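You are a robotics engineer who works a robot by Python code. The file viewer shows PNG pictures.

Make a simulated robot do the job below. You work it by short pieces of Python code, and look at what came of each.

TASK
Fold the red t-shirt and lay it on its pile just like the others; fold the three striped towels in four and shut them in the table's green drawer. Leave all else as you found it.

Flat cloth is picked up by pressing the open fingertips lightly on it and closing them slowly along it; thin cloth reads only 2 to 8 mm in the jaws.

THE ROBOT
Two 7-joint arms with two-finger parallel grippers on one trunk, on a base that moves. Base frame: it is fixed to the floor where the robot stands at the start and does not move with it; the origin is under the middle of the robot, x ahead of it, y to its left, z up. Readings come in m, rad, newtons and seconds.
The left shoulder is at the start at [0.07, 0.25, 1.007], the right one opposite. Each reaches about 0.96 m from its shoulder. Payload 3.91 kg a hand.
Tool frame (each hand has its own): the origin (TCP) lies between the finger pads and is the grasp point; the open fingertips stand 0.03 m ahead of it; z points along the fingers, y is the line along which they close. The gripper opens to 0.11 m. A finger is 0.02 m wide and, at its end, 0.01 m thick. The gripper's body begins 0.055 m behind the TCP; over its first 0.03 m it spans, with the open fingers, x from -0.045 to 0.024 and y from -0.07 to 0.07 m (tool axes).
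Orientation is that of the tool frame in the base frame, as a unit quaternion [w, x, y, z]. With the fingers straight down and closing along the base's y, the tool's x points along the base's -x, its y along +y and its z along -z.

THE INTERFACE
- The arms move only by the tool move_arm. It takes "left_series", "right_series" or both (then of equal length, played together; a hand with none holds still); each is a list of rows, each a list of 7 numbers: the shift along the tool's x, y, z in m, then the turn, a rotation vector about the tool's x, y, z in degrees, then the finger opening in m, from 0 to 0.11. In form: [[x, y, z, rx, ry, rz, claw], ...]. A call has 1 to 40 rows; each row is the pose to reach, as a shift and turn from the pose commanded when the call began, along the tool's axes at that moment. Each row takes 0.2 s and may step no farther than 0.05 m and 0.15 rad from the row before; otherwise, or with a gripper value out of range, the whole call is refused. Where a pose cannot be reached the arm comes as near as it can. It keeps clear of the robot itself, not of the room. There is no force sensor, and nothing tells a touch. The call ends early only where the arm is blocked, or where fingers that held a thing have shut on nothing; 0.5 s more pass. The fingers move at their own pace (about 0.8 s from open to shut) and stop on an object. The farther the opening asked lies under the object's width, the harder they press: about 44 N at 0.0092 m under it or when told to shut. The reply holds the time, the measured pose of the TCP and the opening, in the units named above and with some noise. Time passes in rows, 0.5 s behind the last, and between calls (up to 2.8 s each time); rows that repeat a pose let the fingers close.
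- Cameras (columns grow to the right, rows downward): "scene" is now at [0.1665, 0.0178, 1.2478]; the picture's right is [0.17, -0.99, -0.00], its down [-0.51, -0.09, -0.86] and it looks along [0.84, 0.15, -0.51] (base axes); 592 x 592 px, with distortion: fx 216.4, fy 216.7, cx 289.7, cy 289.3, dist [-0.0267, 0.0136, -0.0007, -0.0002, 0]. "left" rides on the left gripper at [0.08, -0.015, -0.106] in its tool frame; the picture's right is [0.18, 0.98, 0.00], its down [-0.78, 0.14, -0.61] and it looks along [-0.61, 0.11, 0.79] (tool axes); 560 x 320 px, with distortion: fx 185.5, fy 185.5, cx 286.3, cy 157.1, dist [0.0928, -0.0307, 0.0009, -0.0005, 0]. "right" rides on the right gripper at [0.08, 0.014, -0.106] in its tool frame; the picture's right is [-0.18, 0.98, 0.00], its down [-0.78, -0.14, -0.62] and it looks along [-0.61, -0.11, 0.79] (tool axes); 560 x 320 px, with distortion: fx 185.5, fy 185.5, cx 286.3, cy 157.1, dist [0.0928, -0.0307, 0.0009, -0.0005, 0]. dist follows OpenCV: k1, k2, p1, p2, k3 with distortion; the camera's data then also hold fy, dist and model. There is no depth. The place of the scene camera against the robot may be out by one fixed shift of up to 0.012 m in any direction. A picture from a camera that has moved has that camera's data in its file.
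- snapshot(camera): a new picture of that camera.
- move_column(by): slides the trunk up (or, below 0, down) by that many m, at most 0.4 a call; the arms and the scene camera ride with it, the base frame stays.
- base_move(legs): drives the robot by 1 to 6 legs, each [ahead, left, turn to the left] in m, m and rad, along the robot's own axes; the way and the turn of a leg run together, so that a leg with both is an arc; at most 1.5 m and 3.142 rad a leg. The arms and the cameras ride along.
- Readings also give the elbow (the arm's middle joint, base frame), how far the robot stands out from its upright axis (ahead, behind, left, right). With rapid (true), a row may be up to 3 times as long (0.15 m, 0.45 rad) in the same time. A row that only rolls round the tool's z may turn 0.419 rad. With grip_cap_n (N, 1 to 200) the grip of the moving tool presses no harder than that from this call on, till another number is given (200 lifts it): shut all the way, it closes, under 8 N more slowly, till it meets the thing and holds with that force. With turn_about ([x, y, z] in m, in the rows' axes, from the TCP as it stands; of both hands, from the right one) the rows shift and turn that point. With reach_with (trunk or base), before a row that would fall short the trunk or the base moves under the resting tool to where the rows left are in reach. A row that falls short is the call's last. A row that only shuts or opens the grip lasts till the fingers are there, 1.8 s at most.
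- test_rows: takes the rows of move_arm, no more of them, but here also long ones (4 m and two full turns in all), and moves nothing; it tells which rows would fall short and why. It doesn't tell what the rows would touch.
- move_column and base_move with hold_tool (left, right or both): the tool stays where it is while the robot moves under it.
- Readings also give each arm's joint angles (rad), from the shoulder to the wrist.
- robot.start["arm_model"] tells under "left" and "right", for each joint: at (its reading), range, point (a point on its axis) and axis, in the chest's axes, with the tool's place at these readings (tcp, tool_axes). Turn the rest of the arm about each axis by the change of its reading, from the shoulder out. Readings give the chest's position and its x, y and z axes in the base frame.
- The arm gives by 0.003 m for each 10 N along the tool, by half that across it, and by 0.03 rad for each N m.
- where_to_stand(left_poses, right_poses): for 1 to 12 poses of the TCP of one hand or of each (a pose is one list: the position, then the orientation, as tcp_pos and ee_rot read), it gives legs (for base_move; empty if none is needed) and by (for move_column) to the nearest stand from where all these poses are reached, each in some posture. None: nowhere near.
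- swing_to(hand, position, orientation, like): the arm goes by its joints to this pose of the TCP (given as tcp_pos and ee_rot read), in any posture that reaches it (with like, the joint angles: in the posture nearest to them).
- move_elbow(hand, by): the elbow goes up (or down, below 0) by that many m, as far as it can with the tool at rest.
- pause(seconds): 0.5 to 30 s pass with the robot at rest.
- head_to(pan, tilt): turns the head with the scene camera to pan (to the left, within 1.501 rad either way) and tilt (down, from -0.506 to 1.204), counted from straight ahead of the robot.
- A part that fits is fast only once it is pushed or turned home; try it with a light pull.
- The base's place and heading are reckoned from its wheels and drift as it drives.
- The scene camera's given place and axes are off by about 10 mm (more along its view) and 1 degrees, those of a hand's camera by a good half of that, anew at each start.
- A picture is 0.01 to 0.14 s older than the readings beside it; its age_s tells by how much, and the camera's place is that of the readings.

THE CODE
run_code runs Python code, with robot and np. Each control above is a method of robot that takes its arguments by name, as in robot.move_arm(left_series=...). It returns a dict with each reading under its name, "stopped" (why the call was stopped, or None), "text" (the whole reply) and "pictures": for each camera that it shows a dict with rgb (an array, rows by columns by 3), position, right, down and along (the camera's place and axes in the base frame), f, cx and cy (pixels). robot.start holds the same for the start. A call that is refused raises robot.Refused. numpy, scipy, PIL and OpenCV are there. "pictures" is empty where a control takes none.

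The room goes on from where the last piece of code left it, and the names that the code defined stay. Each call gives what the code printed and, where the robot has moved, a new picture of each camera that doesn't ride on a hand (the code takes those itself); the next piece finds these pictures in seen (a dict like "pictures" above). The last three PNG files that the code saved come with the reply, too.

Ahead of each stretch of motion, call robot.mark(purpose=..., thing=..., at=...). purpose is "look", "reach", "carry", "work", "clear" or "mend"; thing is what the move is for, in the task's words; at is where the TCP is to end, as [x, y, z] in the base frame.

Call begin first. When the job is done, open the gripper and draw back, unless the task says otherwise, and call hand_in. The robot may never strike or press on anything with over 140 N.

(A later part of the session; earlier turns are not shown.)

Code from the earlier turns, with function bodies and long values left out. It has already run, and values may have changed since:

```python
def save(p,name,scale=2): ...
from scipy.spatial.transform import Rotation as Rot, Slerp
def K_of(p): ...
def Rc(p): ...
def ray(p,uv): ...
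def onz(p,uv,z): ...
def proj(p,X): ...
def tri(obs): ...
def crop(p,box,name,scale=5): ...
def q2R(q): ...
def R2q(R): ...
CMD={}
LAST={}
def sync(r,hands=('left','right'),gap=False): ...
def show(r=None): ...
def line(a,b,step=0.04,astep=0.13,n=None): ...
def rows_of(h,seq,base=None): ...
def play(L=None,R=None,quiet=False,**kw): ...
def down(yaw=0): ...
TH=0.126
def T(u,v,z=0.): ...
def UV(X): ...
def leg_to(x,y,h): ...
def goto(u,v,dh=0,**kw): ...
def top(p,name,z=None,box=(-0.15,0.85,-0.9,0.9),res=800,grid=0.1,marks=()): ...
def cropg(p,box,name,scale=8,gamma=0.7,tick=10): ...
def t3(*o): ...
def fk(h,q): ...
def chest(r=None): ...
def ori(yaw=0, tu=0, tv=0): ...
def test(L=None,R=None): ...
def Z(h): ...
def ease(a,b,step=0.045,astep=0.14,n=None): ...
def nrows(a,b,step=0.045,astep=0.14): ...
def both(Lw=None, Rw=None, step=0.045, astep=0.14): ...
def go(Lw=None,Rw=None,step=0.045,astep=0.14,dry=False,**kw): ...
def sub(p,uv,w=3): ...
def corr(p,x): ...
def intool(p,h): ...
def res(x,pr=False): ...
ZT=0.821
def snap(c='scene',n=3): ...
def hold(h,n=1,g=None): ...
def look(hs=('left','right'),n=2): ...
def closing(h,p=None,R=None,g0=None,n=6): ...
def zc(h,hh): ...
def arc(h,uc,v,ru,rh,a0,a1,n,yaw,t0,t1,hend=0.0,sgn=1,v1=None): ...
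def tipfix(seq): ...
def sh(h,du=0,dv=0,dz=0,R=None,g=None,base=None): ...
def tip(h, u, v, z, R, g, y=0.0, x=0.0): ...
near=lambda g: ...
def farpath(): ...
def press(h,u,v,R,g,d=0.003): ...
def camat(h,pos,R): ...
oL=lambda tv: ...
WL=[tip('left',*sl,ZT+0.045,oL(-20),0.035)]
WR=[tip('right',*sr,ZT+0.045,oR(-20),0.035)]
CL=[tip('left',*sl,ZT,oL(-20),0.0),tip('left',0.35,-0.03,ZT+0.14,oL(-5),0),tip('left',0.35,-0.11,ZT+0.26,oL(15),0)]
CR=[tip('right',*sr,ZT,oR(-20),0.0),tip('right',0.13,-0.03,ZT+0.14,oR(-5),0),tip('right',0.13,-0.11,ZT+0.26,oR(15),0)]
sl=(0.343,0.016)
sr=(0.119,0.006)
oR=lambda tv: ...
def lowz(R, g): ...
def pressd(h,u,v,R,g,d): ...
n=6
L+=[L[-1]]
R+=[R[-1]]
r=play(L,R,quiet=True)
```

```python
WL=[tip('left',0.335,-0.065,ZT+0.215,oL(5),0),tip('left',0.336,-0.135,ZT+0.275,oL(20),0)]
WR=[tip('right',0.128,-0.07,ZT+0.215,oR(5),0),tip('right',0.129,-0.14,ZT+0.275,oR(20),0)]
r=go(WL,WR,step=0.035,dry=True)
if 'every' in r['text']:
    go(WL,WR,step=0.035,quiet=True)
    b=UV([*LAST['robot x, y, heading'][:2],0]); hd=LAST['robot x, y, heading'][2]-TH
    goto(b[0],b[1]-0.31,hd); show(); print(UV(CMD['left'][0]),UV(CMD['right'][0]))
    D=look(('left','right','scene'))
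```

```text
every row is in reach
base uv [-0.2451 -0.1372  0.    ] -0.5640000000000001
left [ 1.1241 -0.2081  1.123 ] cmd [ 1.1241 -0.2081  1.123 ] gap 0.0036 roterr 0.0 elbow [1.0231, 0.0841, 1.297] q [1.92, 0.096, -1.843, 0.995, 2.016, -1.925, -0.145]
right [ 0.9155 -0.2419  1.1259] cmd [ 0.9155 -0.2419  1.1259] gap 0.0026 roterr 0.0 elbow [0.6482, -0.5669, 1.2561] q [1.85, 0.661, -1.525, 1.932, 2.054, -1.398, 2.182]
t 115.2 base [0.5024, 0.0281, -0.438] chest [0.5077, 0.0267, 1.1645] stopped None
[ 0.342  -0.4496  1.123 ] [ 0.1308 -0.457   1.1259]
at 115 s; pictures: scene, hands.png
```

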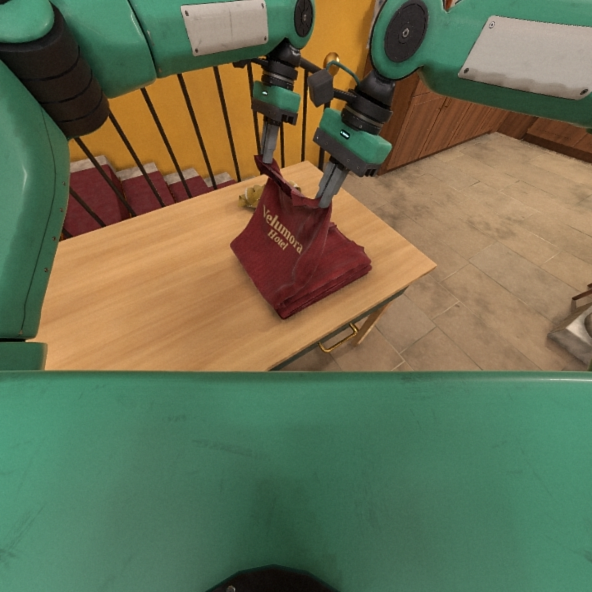

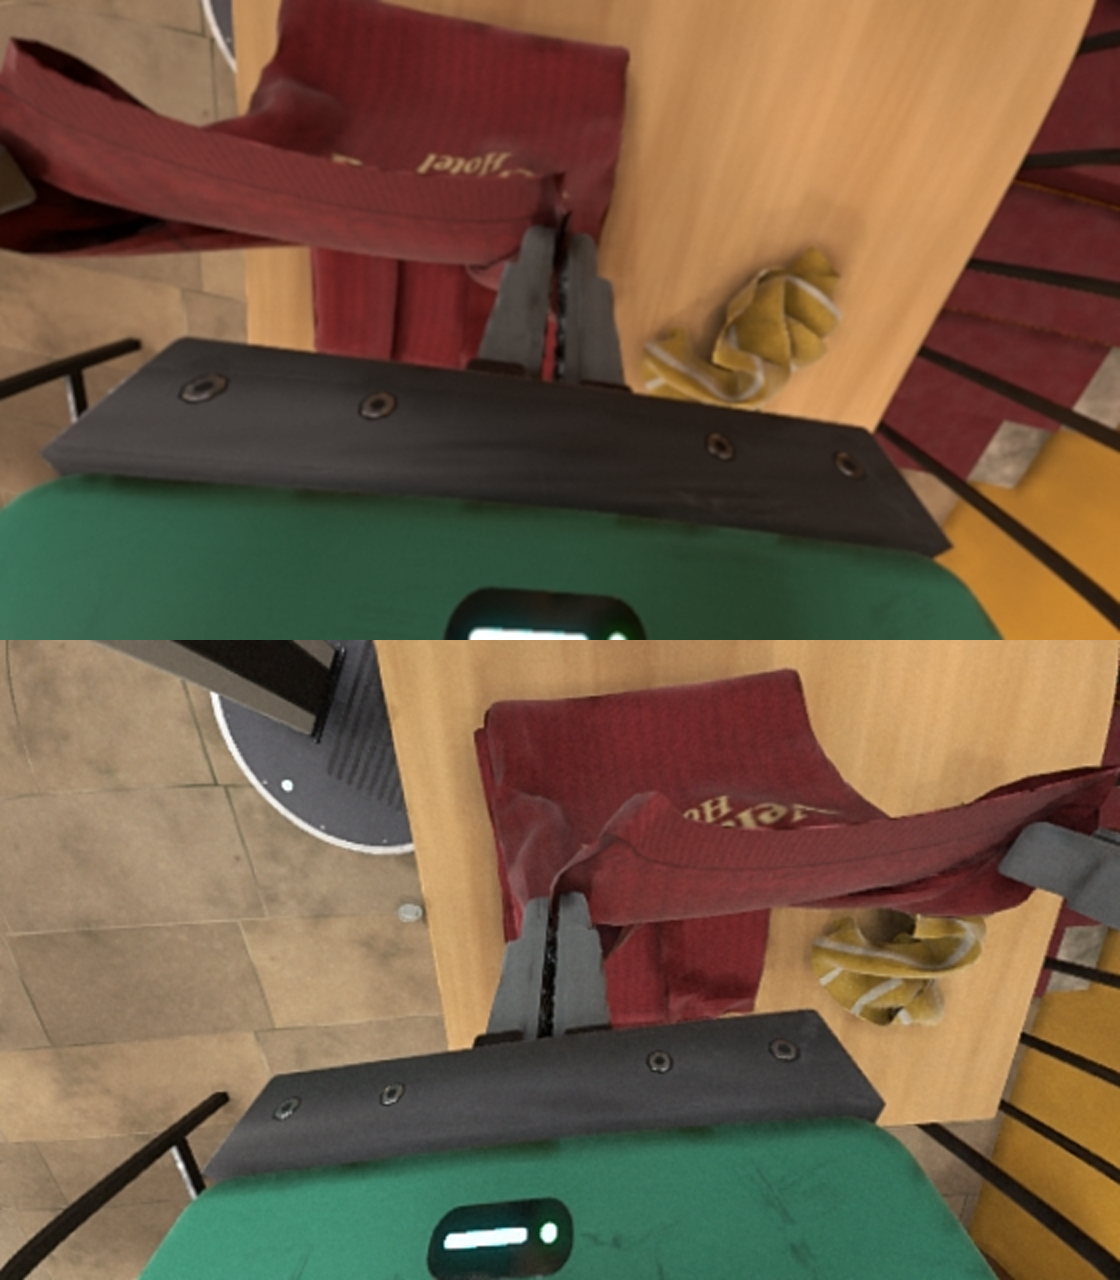

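```python
print('floor thing',UV(onz(D['right'],[(205,136.5)],0.01)),'base rim',UV(onz(D['right'],[(195,106),(106,30),(150,96)],0.3)))
keep={h:CMD[h] for h in CMD}
goto(-0.165,-0.23,np.radians(-46),hold_tool='both'); show(); print(UV(CMD['left'][0]),UV(CMD['right'][0]))
D=look(('left','right','scene')); top(D['scene'],'a.png',z=0.865,box=(-0.1,0.6,-0.85,-0.1),res=1300,grid=0.05)
WL=[tip('left',0.337,-0.53,ZT+0.195,oL(38),0),tip('left',0.338,-0.585,ZT+0.12,oL(50),0),tip('left',0.338,-0.605,ZT+0.068,oL(58),0)]
WR=[tip('right',0.129,-0.535,ZT+0.195,oR(38),0),tip('right',0.129,-0.59,ZT+0.12,oR(50),0),tip('right',0.129,-0.605,ZT+0.068,oR(58),0)]
r=go(WL,WR,step=0.03,dry=True)
```

```text
floor thing [[-0.3306 -0.617   0.01  ]] base rim [[-0.236  -0.4229  0.3   ]
 [-0.5022 -0.1151  0.3   ]
 [-0.4155 -0.3687  0.3   ]]
base uv [-0.161  -0.2296  0.    ] -0.81
left [ 1.1264 -0.2099  1.1237] cmd [ 1.1264 -0.2099  1.1237] gap 0.0036 roterr 0.0 elbow [1.1829, 0.0981, 1.3121] q [2.056, 0.679, -1.854, 1.778, 2.119, -1.843, 0.29]
right [ 0.9182 -0.2425  1.1266] cmd [ 0.9182 -0.2425  1.1266] gap 0.0026 roterr 0.0 elbow [0.6989, -0.6128, 1.2838] q [1.881, 0.354, -1.477, 2.046, 2.07, -1.286, 2.353]
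t 118.8 base [0.5974, -0.053, -0.684] chest [0.6013, -0.0547, 1.1651] stopped None
[ 0.3441 -0.4517  1.1237] [ 0.1334 -0.4579  1.1266]
left hand would fall short: row 10, 11 (row 10: joint 3, 6 at its end (1 is at the shoulder); short by 0.004 m and 0.017 rad; no clear posture reaches the last pose from here; it does with the base 0.1 m ahead and 0.0 to the left; it does with the tool turned by [0.017, -0.279, -0.436] rad about the base axes; with reach_with the robot looks for a place from which the rows are in reach)
at 119 s; pictures: scene, hands.png, a.png
```

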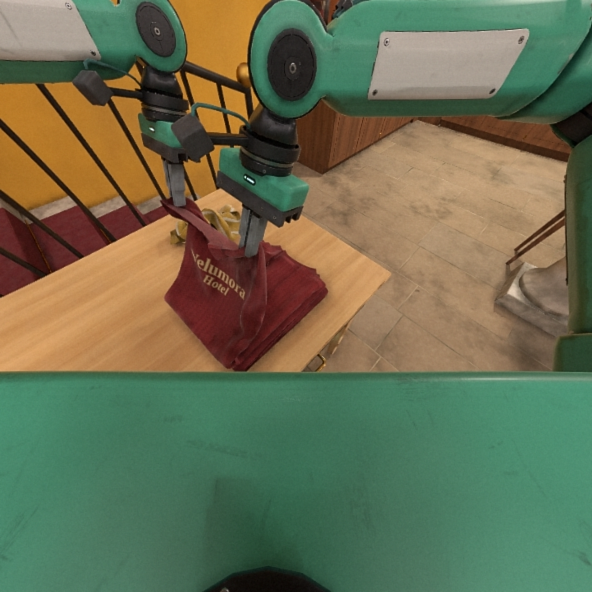

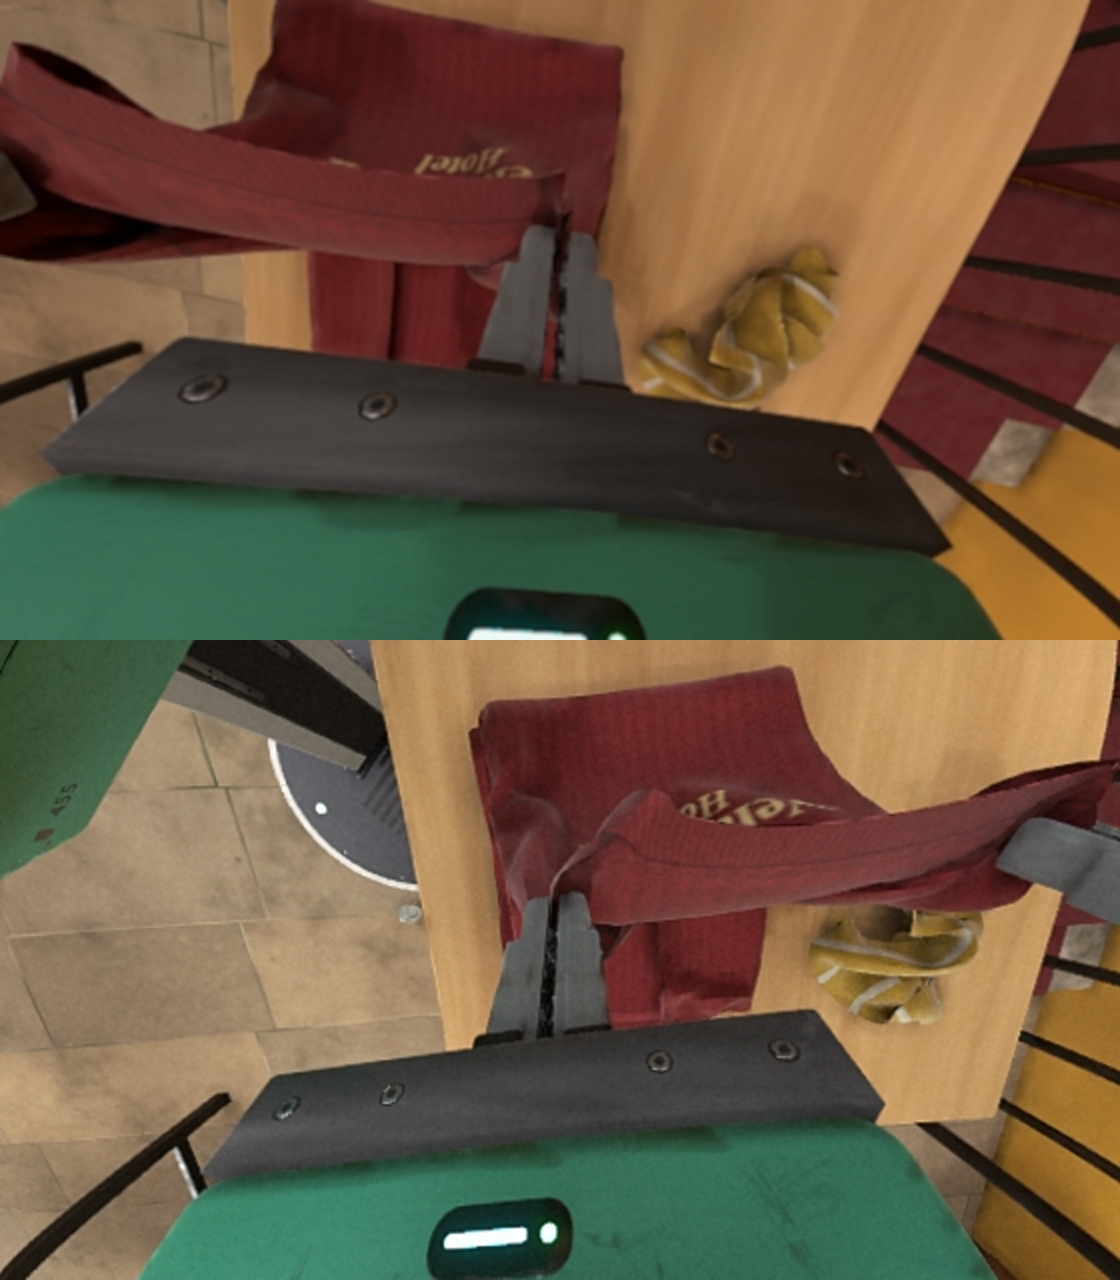

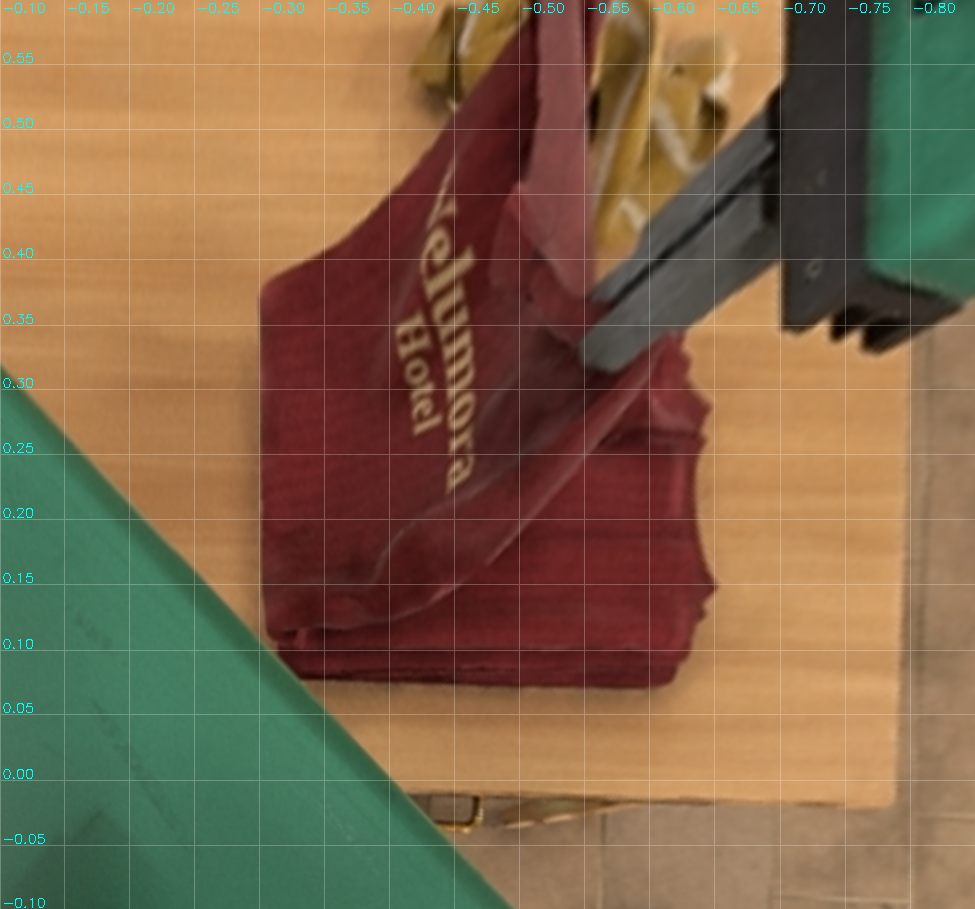

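```python
def o2(yaw,tv,lean,twist=0):
    # tip over about u by tv, then swing about the vertical by twist
    return Rot.from_euler('z',np.radians(twist))*ori(yaw,lean,tv)
for tv,lean,tw in[(50,-5,0),(58,5,0),(58,-5,-12),(65,-5,-20),(70,-5,-25),(65,5,-15)]:
    WL=[tip('left',0.337,-0.53,ZT+0.195,o2(-90,38,lean,tw*.4),0),tip('left',0.338,-0.585,ZT+0.12,o2(-90,(38+tv)/2+3,lean,tw*.8),0),tip('left',0.338,-0.612,ZT+0.07,o2(-90,tv,lean,tw),0)]
    WR=[tip('right',0.129,-0.535,ZT+0.195,o2(-84,38,5,tw*.3),0),tip('right',0.129,-0.59,ZT+0.12,o2(-84,55,5,tw*.6),0),tip('right',0.129,-0.612,ZT+0.07,o2(-84,68,5,tw*.7),0)]
    print(tv,lean,tw); r=go(WL,WR,step=0.03,dry=True)
```

```text
50 -5 0
every row is in reach
58 5 0
left hand would fall short: row 11, 12 (row 11: joint 3, 6 at its end (1 is at the shoulder); short by 0.004 m and 0.017 rad; no clear posture reaches the last pose from here; it does with the base 0.1 m ahead and 0.0 to the left; it does with the tool turned by [-0.157, -0.105, -0.175] rad about the base axes; with reach_with the robot looks for a place from which the rows are in reach)
58 -5 -12
left hand would fall short: row 12 (row 12: joint 3, 6 at its end (1 is at the shoulder); short by 0.021 m and 0.052 rad; no clear posture reaches the last pose from here; it does with the base 0.1 m ahead and 0.0 to the left; it does with the tool turned by [-0.192, -0.087, -0.14] rad about the base axes; with reach_with the robot looks for a place from which the rows are in reach)
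65 -5 -20
left hand would fall short: row 11, 12 (row 11: joint 3, 6 at its end (1 is at the shoulder); short by 0.017 m and 0.052 rad; no clear posture reaches the last pose from here; it does with the base 0.1 m ahead and 0.0 to the left; it does with the tool turned by [-0.209, -0.035, -0.157] rad about the base axes; with reach_with the robot looks for a place from which the rows are in reach)
70 -5 -25
left hand would fall short: row 10, 11, 12 (row 10: joint 3, 6 at its end (1 is at the shoulder); short by 0.004 m and 0.017 rad; no clear posture reaches the last pose from here; it does with the base 0.071 m ahead and -0.071 to the left; it does with the tool turned by [-0.209, -0.017, -0.157] rad about the base axes; with reach_with the robot looks for a place from which the rows are in reach)
65 5 -15
left hand would fall short: row 11, 12 (row 11: joint 3, 6 at its end (1 is at the shoulder); short by 0.006 m and 0.017 rad; no clear posture reaches the last pose from here; it does with the base 0.1 m ahead and 0.0 to the left; it does with the tool turned by [-0.192, -0.052, -0.175] rad about the base axes; with reach_with the robot looks for a place from which the rows are in reach)
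at 119 s; pictures: scene
```

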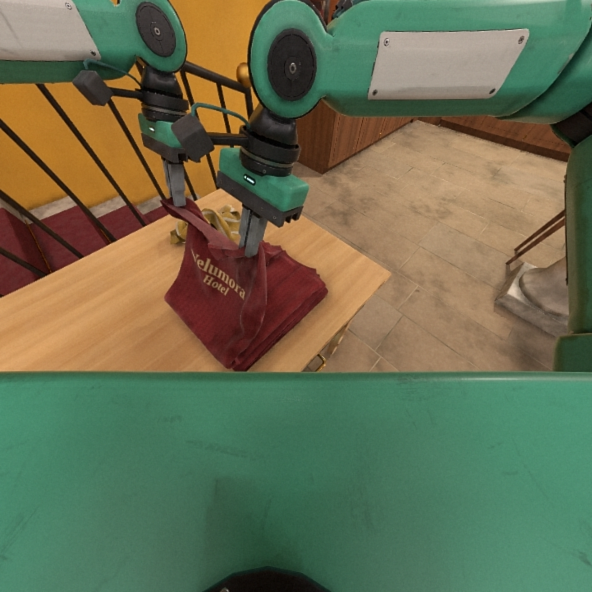

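```python
WL=[tip('left',0.335,-0.53,ZT+0.20,oL(36),0),tip('left',0.333,-0.585,ZT+0.125,oL(46),0),tip('left',0.332,-0.612,ZT+0.072,oL(50),0)]
WR=[tip('right',0.126,-0.535,ZT+0.20,oR(40),0),tip('right',0.123,-0.59,ZT+0.125,oR(58),0),tip('right',0.121,-0.607,ZT+0.072,oR(68),0)]
r=go(WL,WR,step=0.03,dry=True)
if 'every' in r['text']:
    go(WL,WR,step=0.03); D=look(('left','right','scene')); top(D['scene'],'a.png',z=0.875,box=(-0.1,0.6,-0.85,-0.1),res=1300,grid=0.05)
```

```text
every row is in reach
left [ 1.1394 -0.3948  0.912 ] cmd [ 1.1397 -0.3929  0.9122] gap 0.0036 roterr 0.4 elbow [1.0681, -0.2079, 1.1851] q [1.658, -0.152, -2.438, 0.705, 2.328, -1.993, -0.129]
right [ 0.925  -0.4209  0.9076] cmd [ 0.9261 -0.4198  0.9071] gap 0.0026 roterr 0.3 elbow [0.57, -0.66, 1.031] q [1.131, 0.686, -1.417, 1.611, 2.428, -1.356, 1.353]
t 121.8 base [0.5974, -0.053, -0.684] chest [0.6006, -0.0569, 1.1651] stopped None
at 122 s; pictures: scene, hands.png, a.png
```

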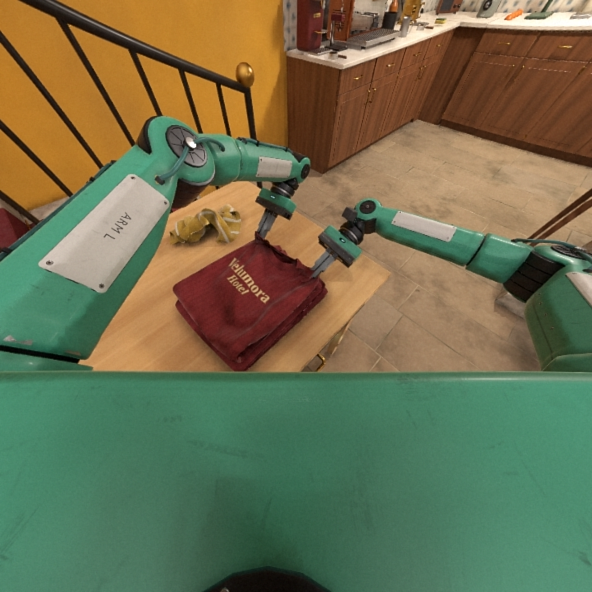

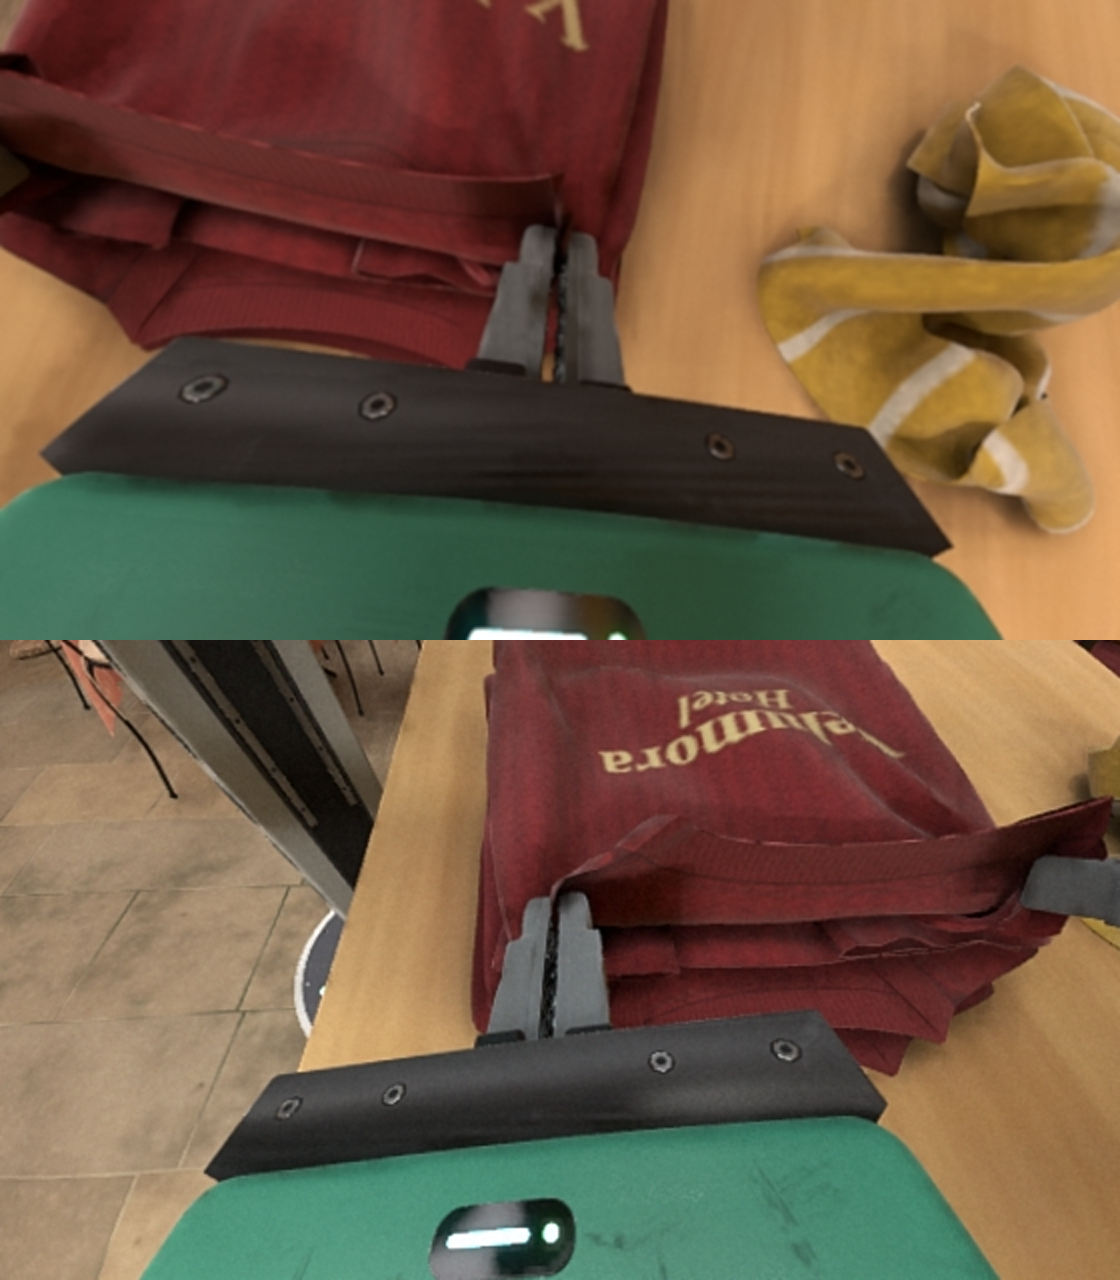

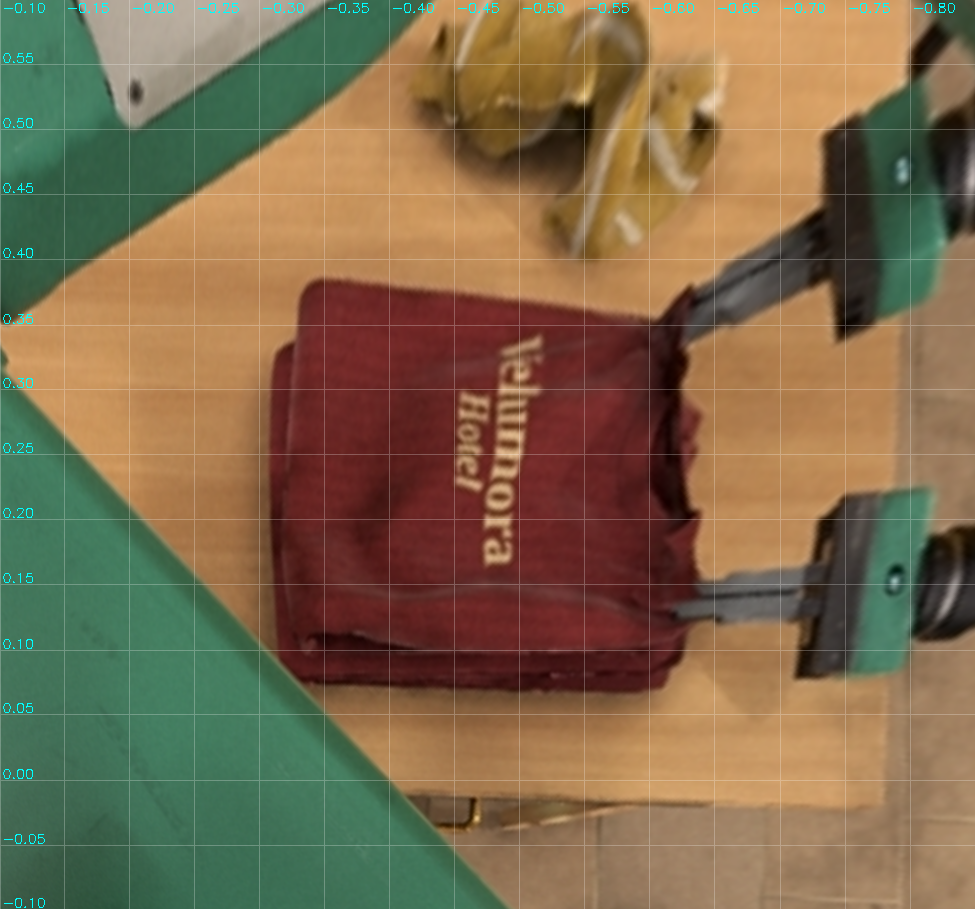

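```python
robot.mark(purpose='clear',thing='red t-shirt',at=sh('left',0.03,-0.03,0.09)[0].tolist())
L=[sh('left',0.004,0.003,-0.004,g=0.012),sh('left',0.011,0.002,-0.004,g=0.028),sh('left',0.012,-0.005,0.0,g=0.028),sh('left',0.014,-0.03,0.015,R=oL(44),g=0.028),sh('left',0.018,-0.055,0.04,R=oL(37),g=0.028),sh('left',0.02,-0.065,0.075,R=oL(30),g=0.028)]
R=[sh('right',-0.004,0.0,-0.004,g=0.012),sh('right',-0.011,0.0,-0.004,g=0.028),sh('right',-0.012,-0.008,-0.002,g=0.028),sh('right',-0.014,-0.035,0.005,R=oR(64),g=0.028),sh('right',-0.018,-0.065,0.03,R=oR(57),g=0.028),sh('right',-0.02,-0.075,0.065,R=oR(50),g=0.028)]
r=test(L,R)
if 'every' in r['text']:
    play(L,R); D=look(('left','right','scene')); top(D['scene'],'a.png',z=0.875,box=(-0.1,0.6,-0.85,-0.1),res=1300,grid=0.05)
```

```text
every row is in reach
left [ 1.1689 -0.4546  0.9876] cmd [ 1.1677 -0.4549  0.9872] gap 0.0276 roterr 0.2 elbow [1.076, -0.197, 1.2201] q [1.737, -0.11, -2.19, 0.616, 2.201, -1.892, -0.157]
right [ 0.9164 -0.495   0.9734] cmd [ 0.9157 -0.4967  0.9721] gap 0.0276 roterr 0.1 elbow [0.5492, -0.682, 1.1032] q [1.347, 0.784, -1.428, 1.655, 2.281, -1.452, 1.457]
t 124.4 base [0.5974, -0.053, -0.684] chest [0.601, -0.0568, 1.1653] stopped None
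at 124 s; pictures: scene, hands.png, a.png
```

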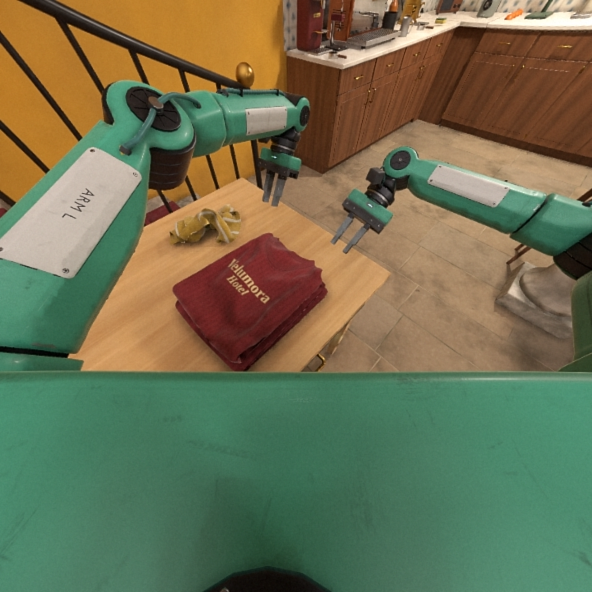

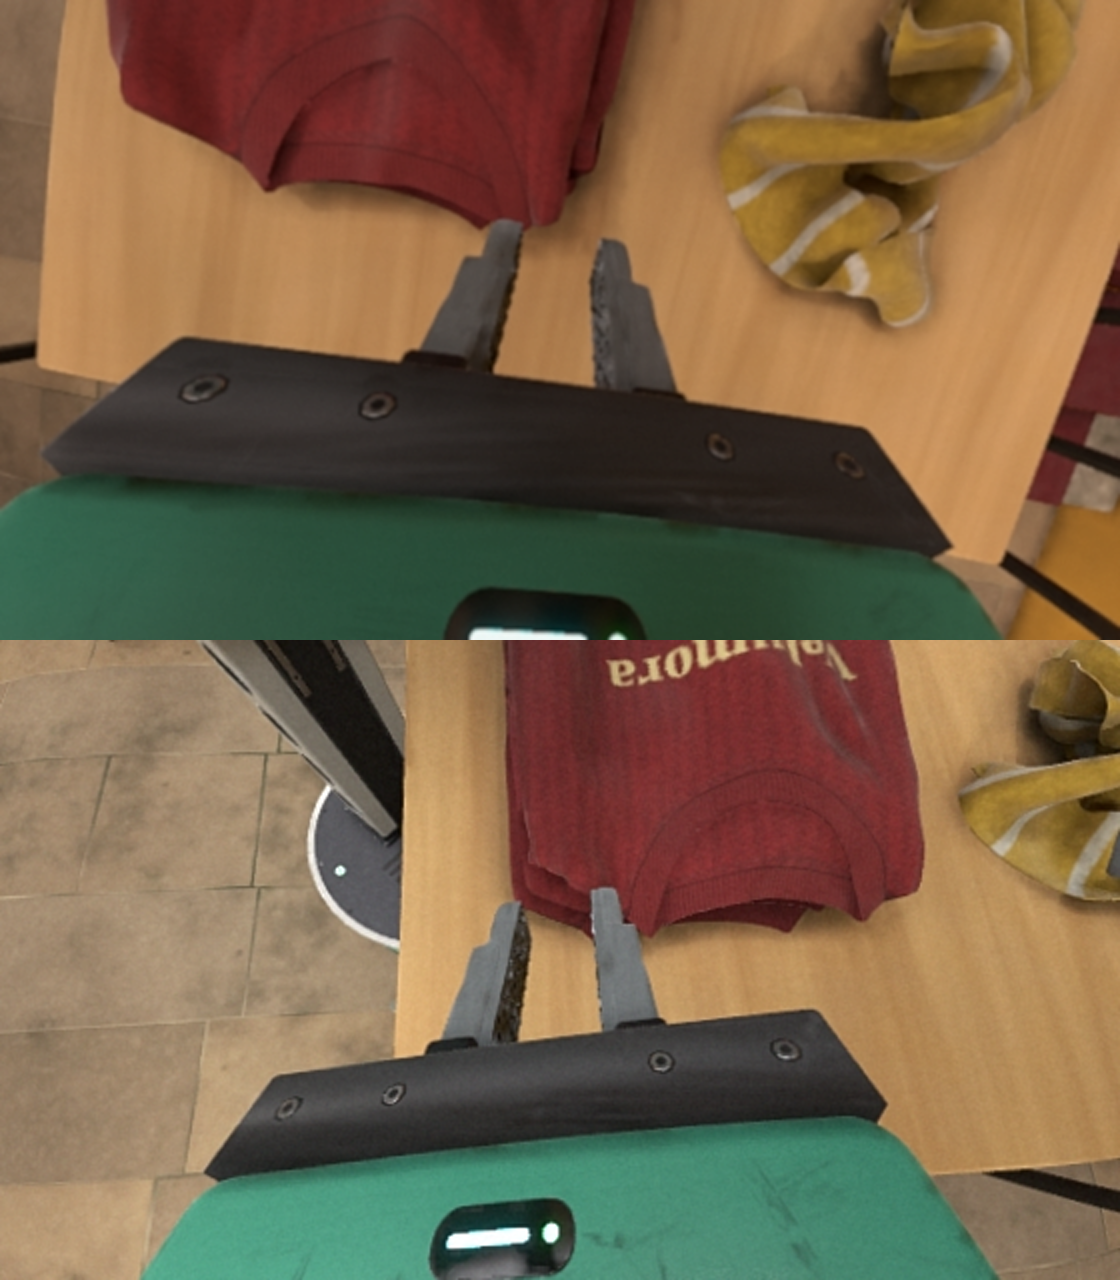

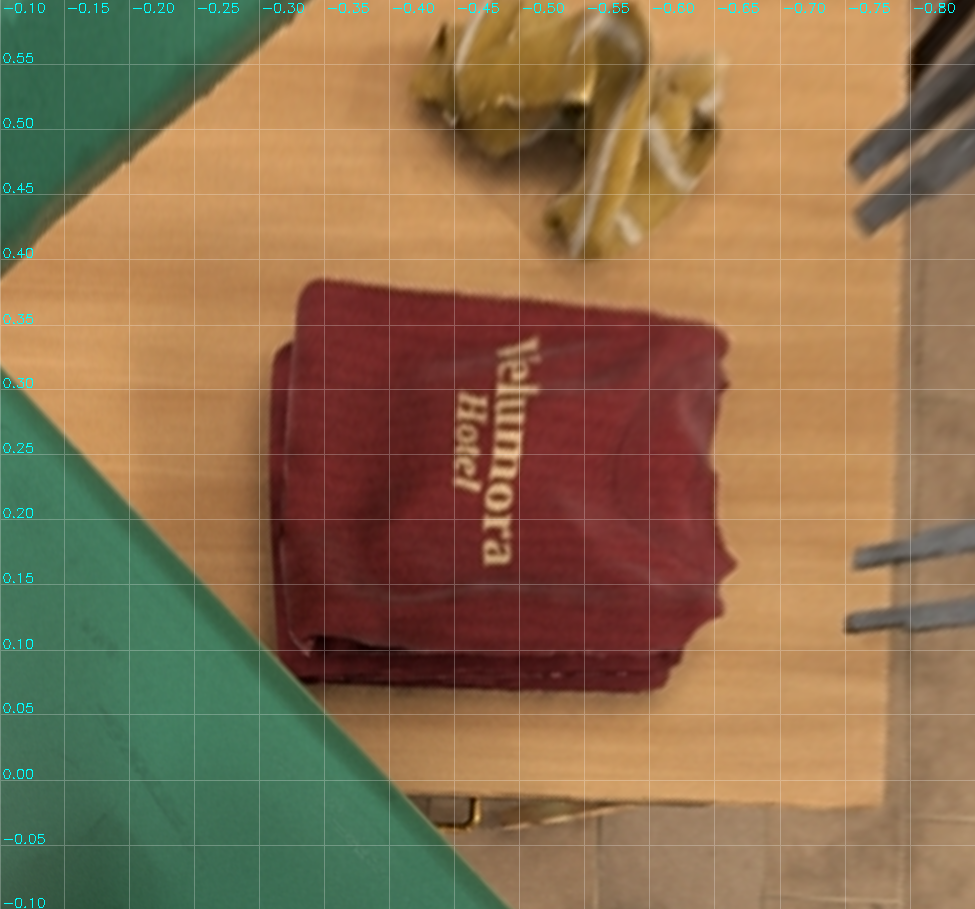

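```python
D=look(('left','right','scene'),4); D6=D
cropg(D['left'],(340,0,560,180),'a.png',6,gamma=0.9)
cropg(D['scene'],(155,195,255,255),'b.png',12,gamma=0.9)
cropg(D['right'],(460,0,560,140),'c.png',7,gamma=0.9)
```

```text
at 124 s; pictures: a.png, b.png, c.png
```

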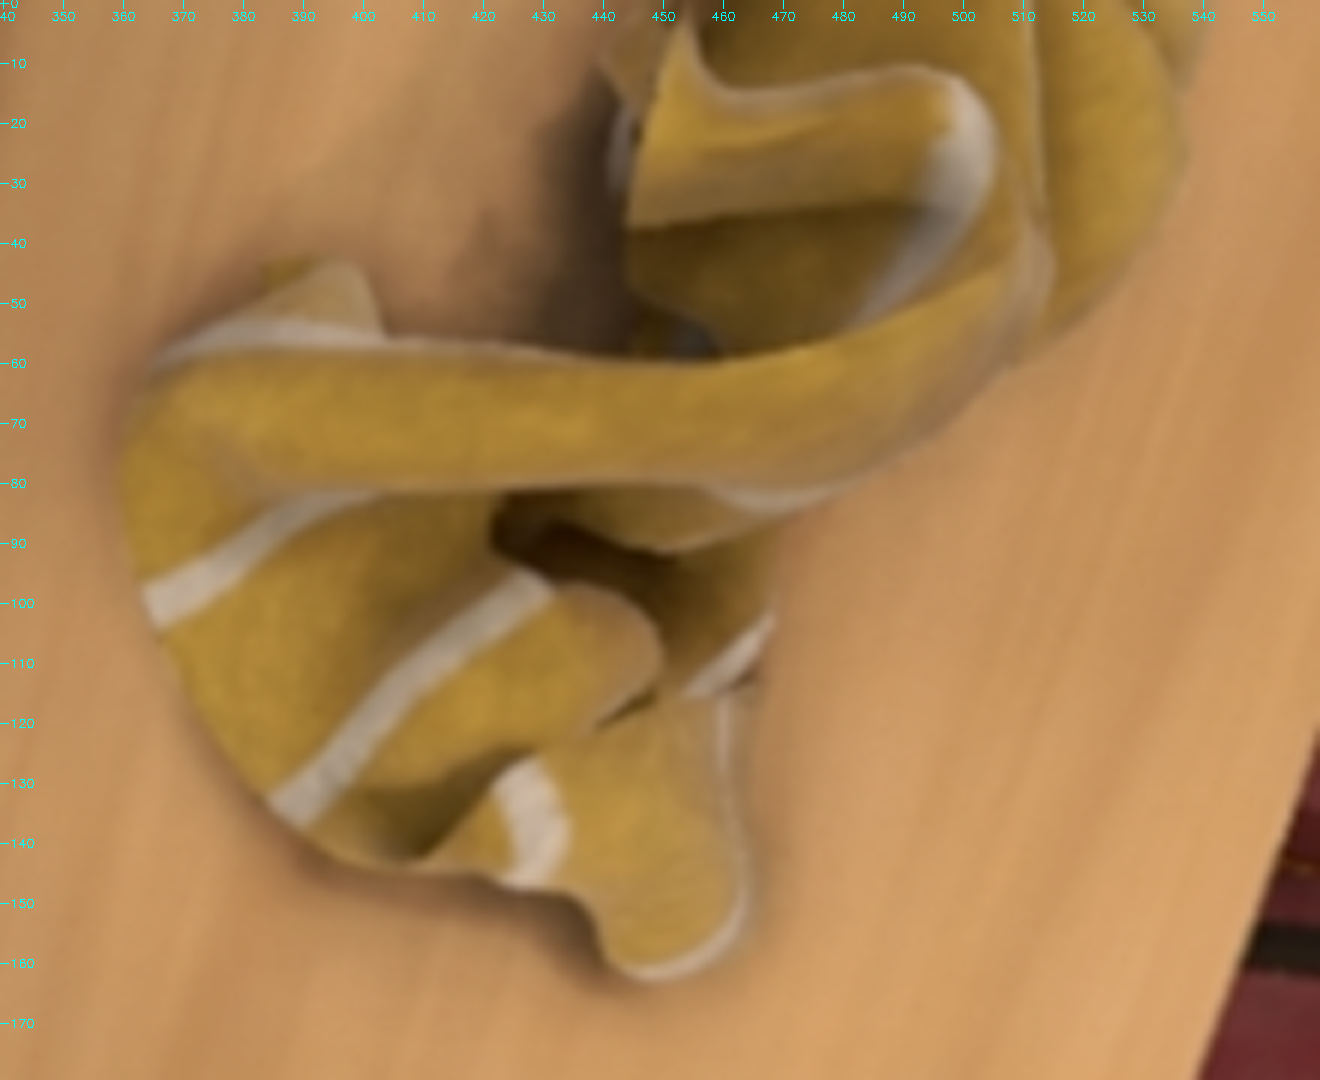

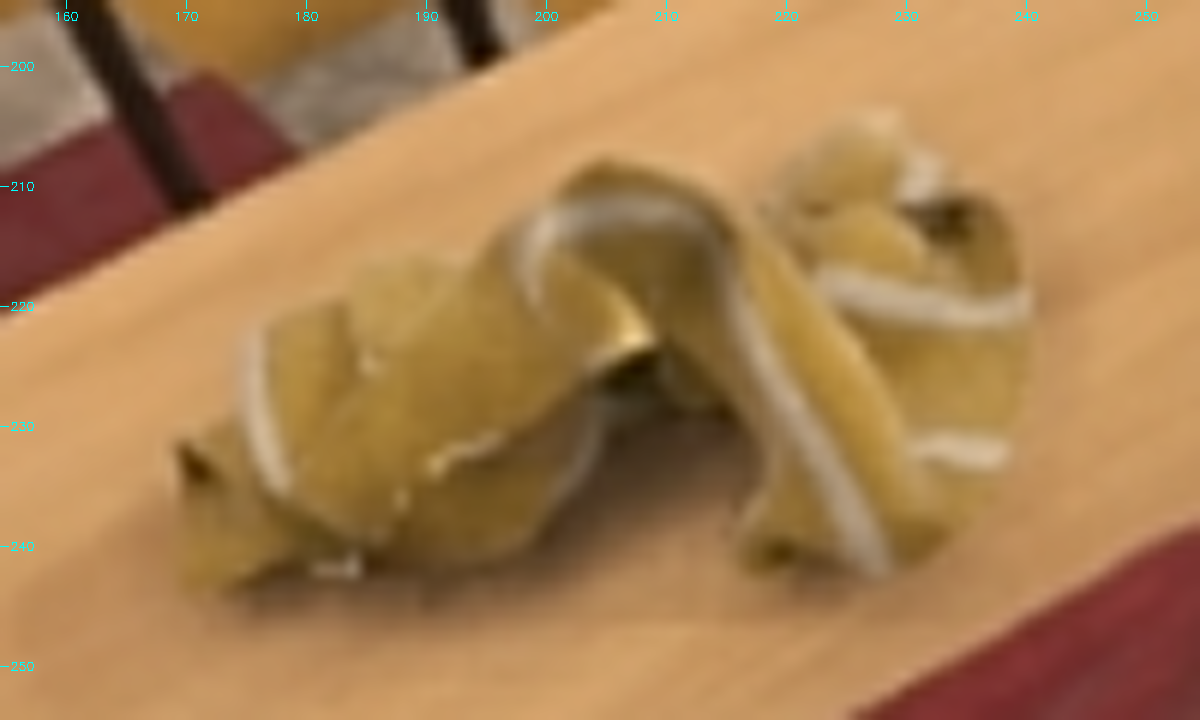

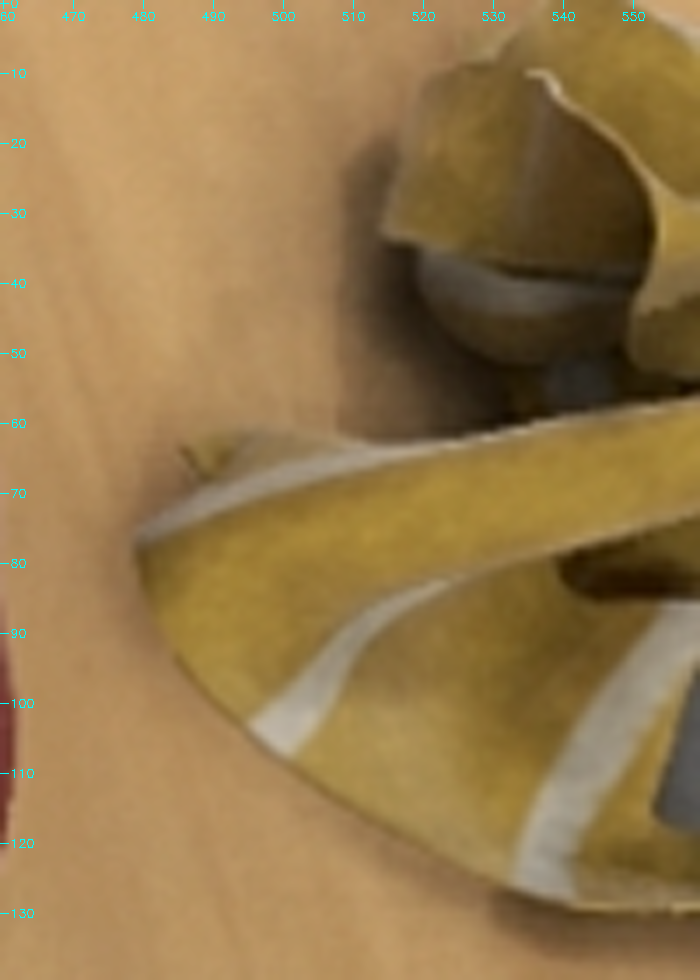

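```python
l,r_,sc=D['left'],D['right'],D['scene']
t3((l,(383,43)),(r_,(485.5,63)),(sc,(217,242)))
t3((l,(365,60)),(r_,(479,77.5)),(sc,(227.5,242.5)))
t3((l,(365,101)),(r_,(498,105.5)),(sc,(238.5,232.5)))
t3((l,(387.5,135)),(r_,(536.5,127.5)),(sc,(240.5,219.5)))
t3((l,(398,43)),(r_,(494,61.5)))
t3((l,(428,147)),(sc,(232,208.5)))
t3((l,(440,8)),(r_,(514.5,33.5)),(sc,(196,241.5)))
print(UV(onz(l,[(447,162),(466,112)],ZT+0.01)))
```

```text
[ 0.4728 -0.5385  0.8201] [array([ 3. , -4.6]), array([6.1, 0.5]), array([1.8, 2.3])]
[ 0.4535 -0.5637  0.8171] [array([ 1.2, -3.3]), array([4. , 1.1]), array([0.9, 1.3])]
[ 0.4648 -0.6189  0.8198] [array([-0.3, -2.9]), array([4.2, 2.1]), array([0.1, 0.8])]
[ 0.5046 -0.6622  0.8277] [array([-0.8, -2.4]), array([5.3, 2.1]), array([0. , 0.9])]
[ 0.4972 -0.5291  0.805 ] [array([ 0.9, -3.4]), array([0.2, 2.4])]
[ 0.5563 -0.6719  0.8452] [array([ 2.7, -0.6]), array([0.7, 0.4])]
[ 0.5305 -0.4896  0.8251] [array([ 2.2, -4.4]), array([2.7, 1.7]), array([0.6, 1. ])]
[[ 0.5951 -0.6885  0.831 ]
 [ 0.599  -0.6171  0.831 ]]
at 124 s; pictures: none, as the robot has not moved
```

```python
WL=[tip('left',0.40,-0.60,ZT+0.14,ori(-55,0,10),0.045),tip('left',0.468,-0.535,ZT+0.09,ori(-10,10,0),0.045)]
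r=go(WL,None,dry=True)
if 'every' in r['text']:
    robot.mark(purpose='reach',thing='yellow striped towel',at=T(0.475,-0.535,0.852).tolist())
    go(WL,None); D=look(('left','right','scene')); cropg(D['left'],(180,20,400,190),'a.png',6,gamma=0.9)
```

```text
every row is in reach
left [ 1.256  -0.2784  0.9404] cmd [ 1.2547 -0.2776  0.9405] gap 0.0446 roterr 0.3 elbow [1.195, 0.0652, 1.268] q [1.915, 0.618, -2.168, 1.632, 1.655, -1.196, 1.578]
right [ 0.9168 -0.4945  0.9735] cmd [ 0.9157 -0.4967  0.9721] gap 0.0276 roterr 0.1 elbow [0.549, -0.6821, 1.1018] q [1.347, 0.784, -1.428, 1.653, 2.281, -1.454, 1.456]
t 128.0 base [0.5974, -0.0529, -0.684] chest [0.6012, -0.0557, 1.1652] stopped None
at 128 s; pictures: scene, hands.png, a.png
```

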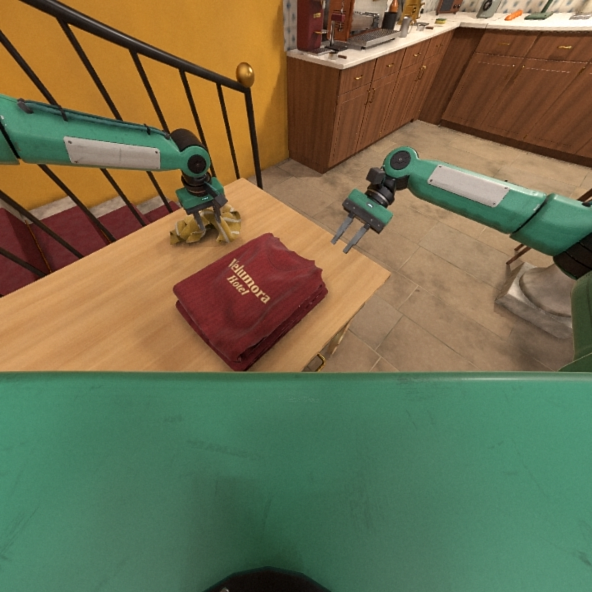

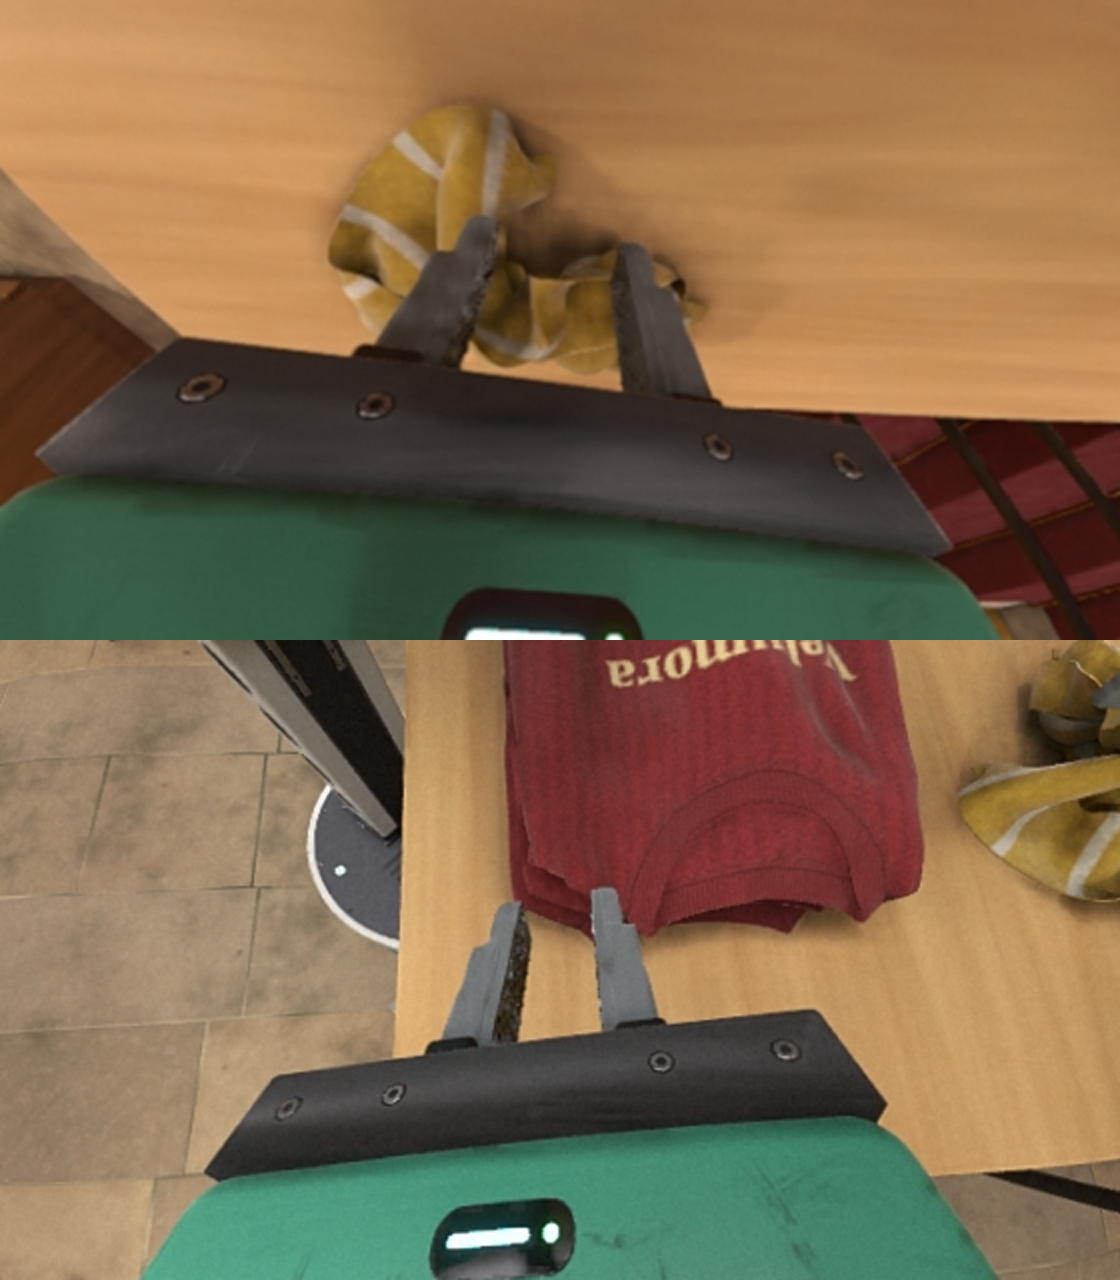

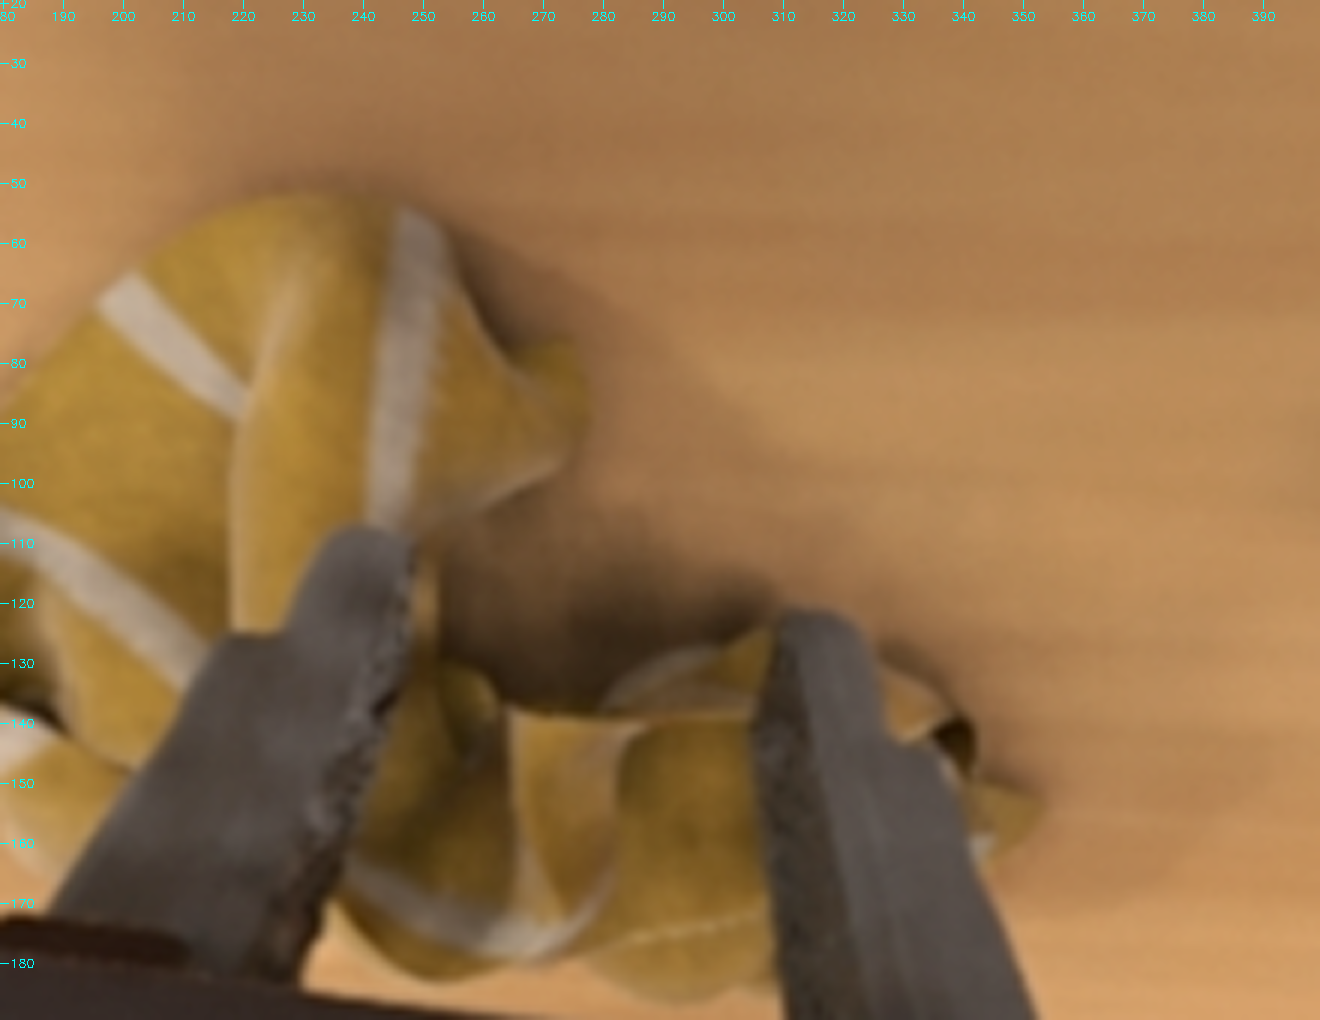

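```python
t3((l,(383,43)),(D['left'],(275,77)))
t3((l,(398,43)),(D['left'],(272,96)))
t3((l,(365,60)),(D['left'],(248,55)))
print(UV(onz(D['left'],[(275,77),(278,90),(248,55)],ZT+0.002)))
```

```text
[ 0.4731 -0.5431  0.8184] [array([ 1.6, -0.2]), array([-0.2, -1.9])]
[ 0.4874 -0.5465  0.8318] [array([ 2. , -0.5]), array([-0.4, -2.2])]
[ 0.4529 -0.5688  0.8192] [array([ 0.5, -0. ]), array([-0.1, -0.8])]
[[ 0.473  -0.5426  0.823 ]
 [ 0.4876 -0.5398  0.823 ]
 [ 0.4522 -0.5681  0.823 ]]
at 128 s; pictures: none, as the robot has not moved
```

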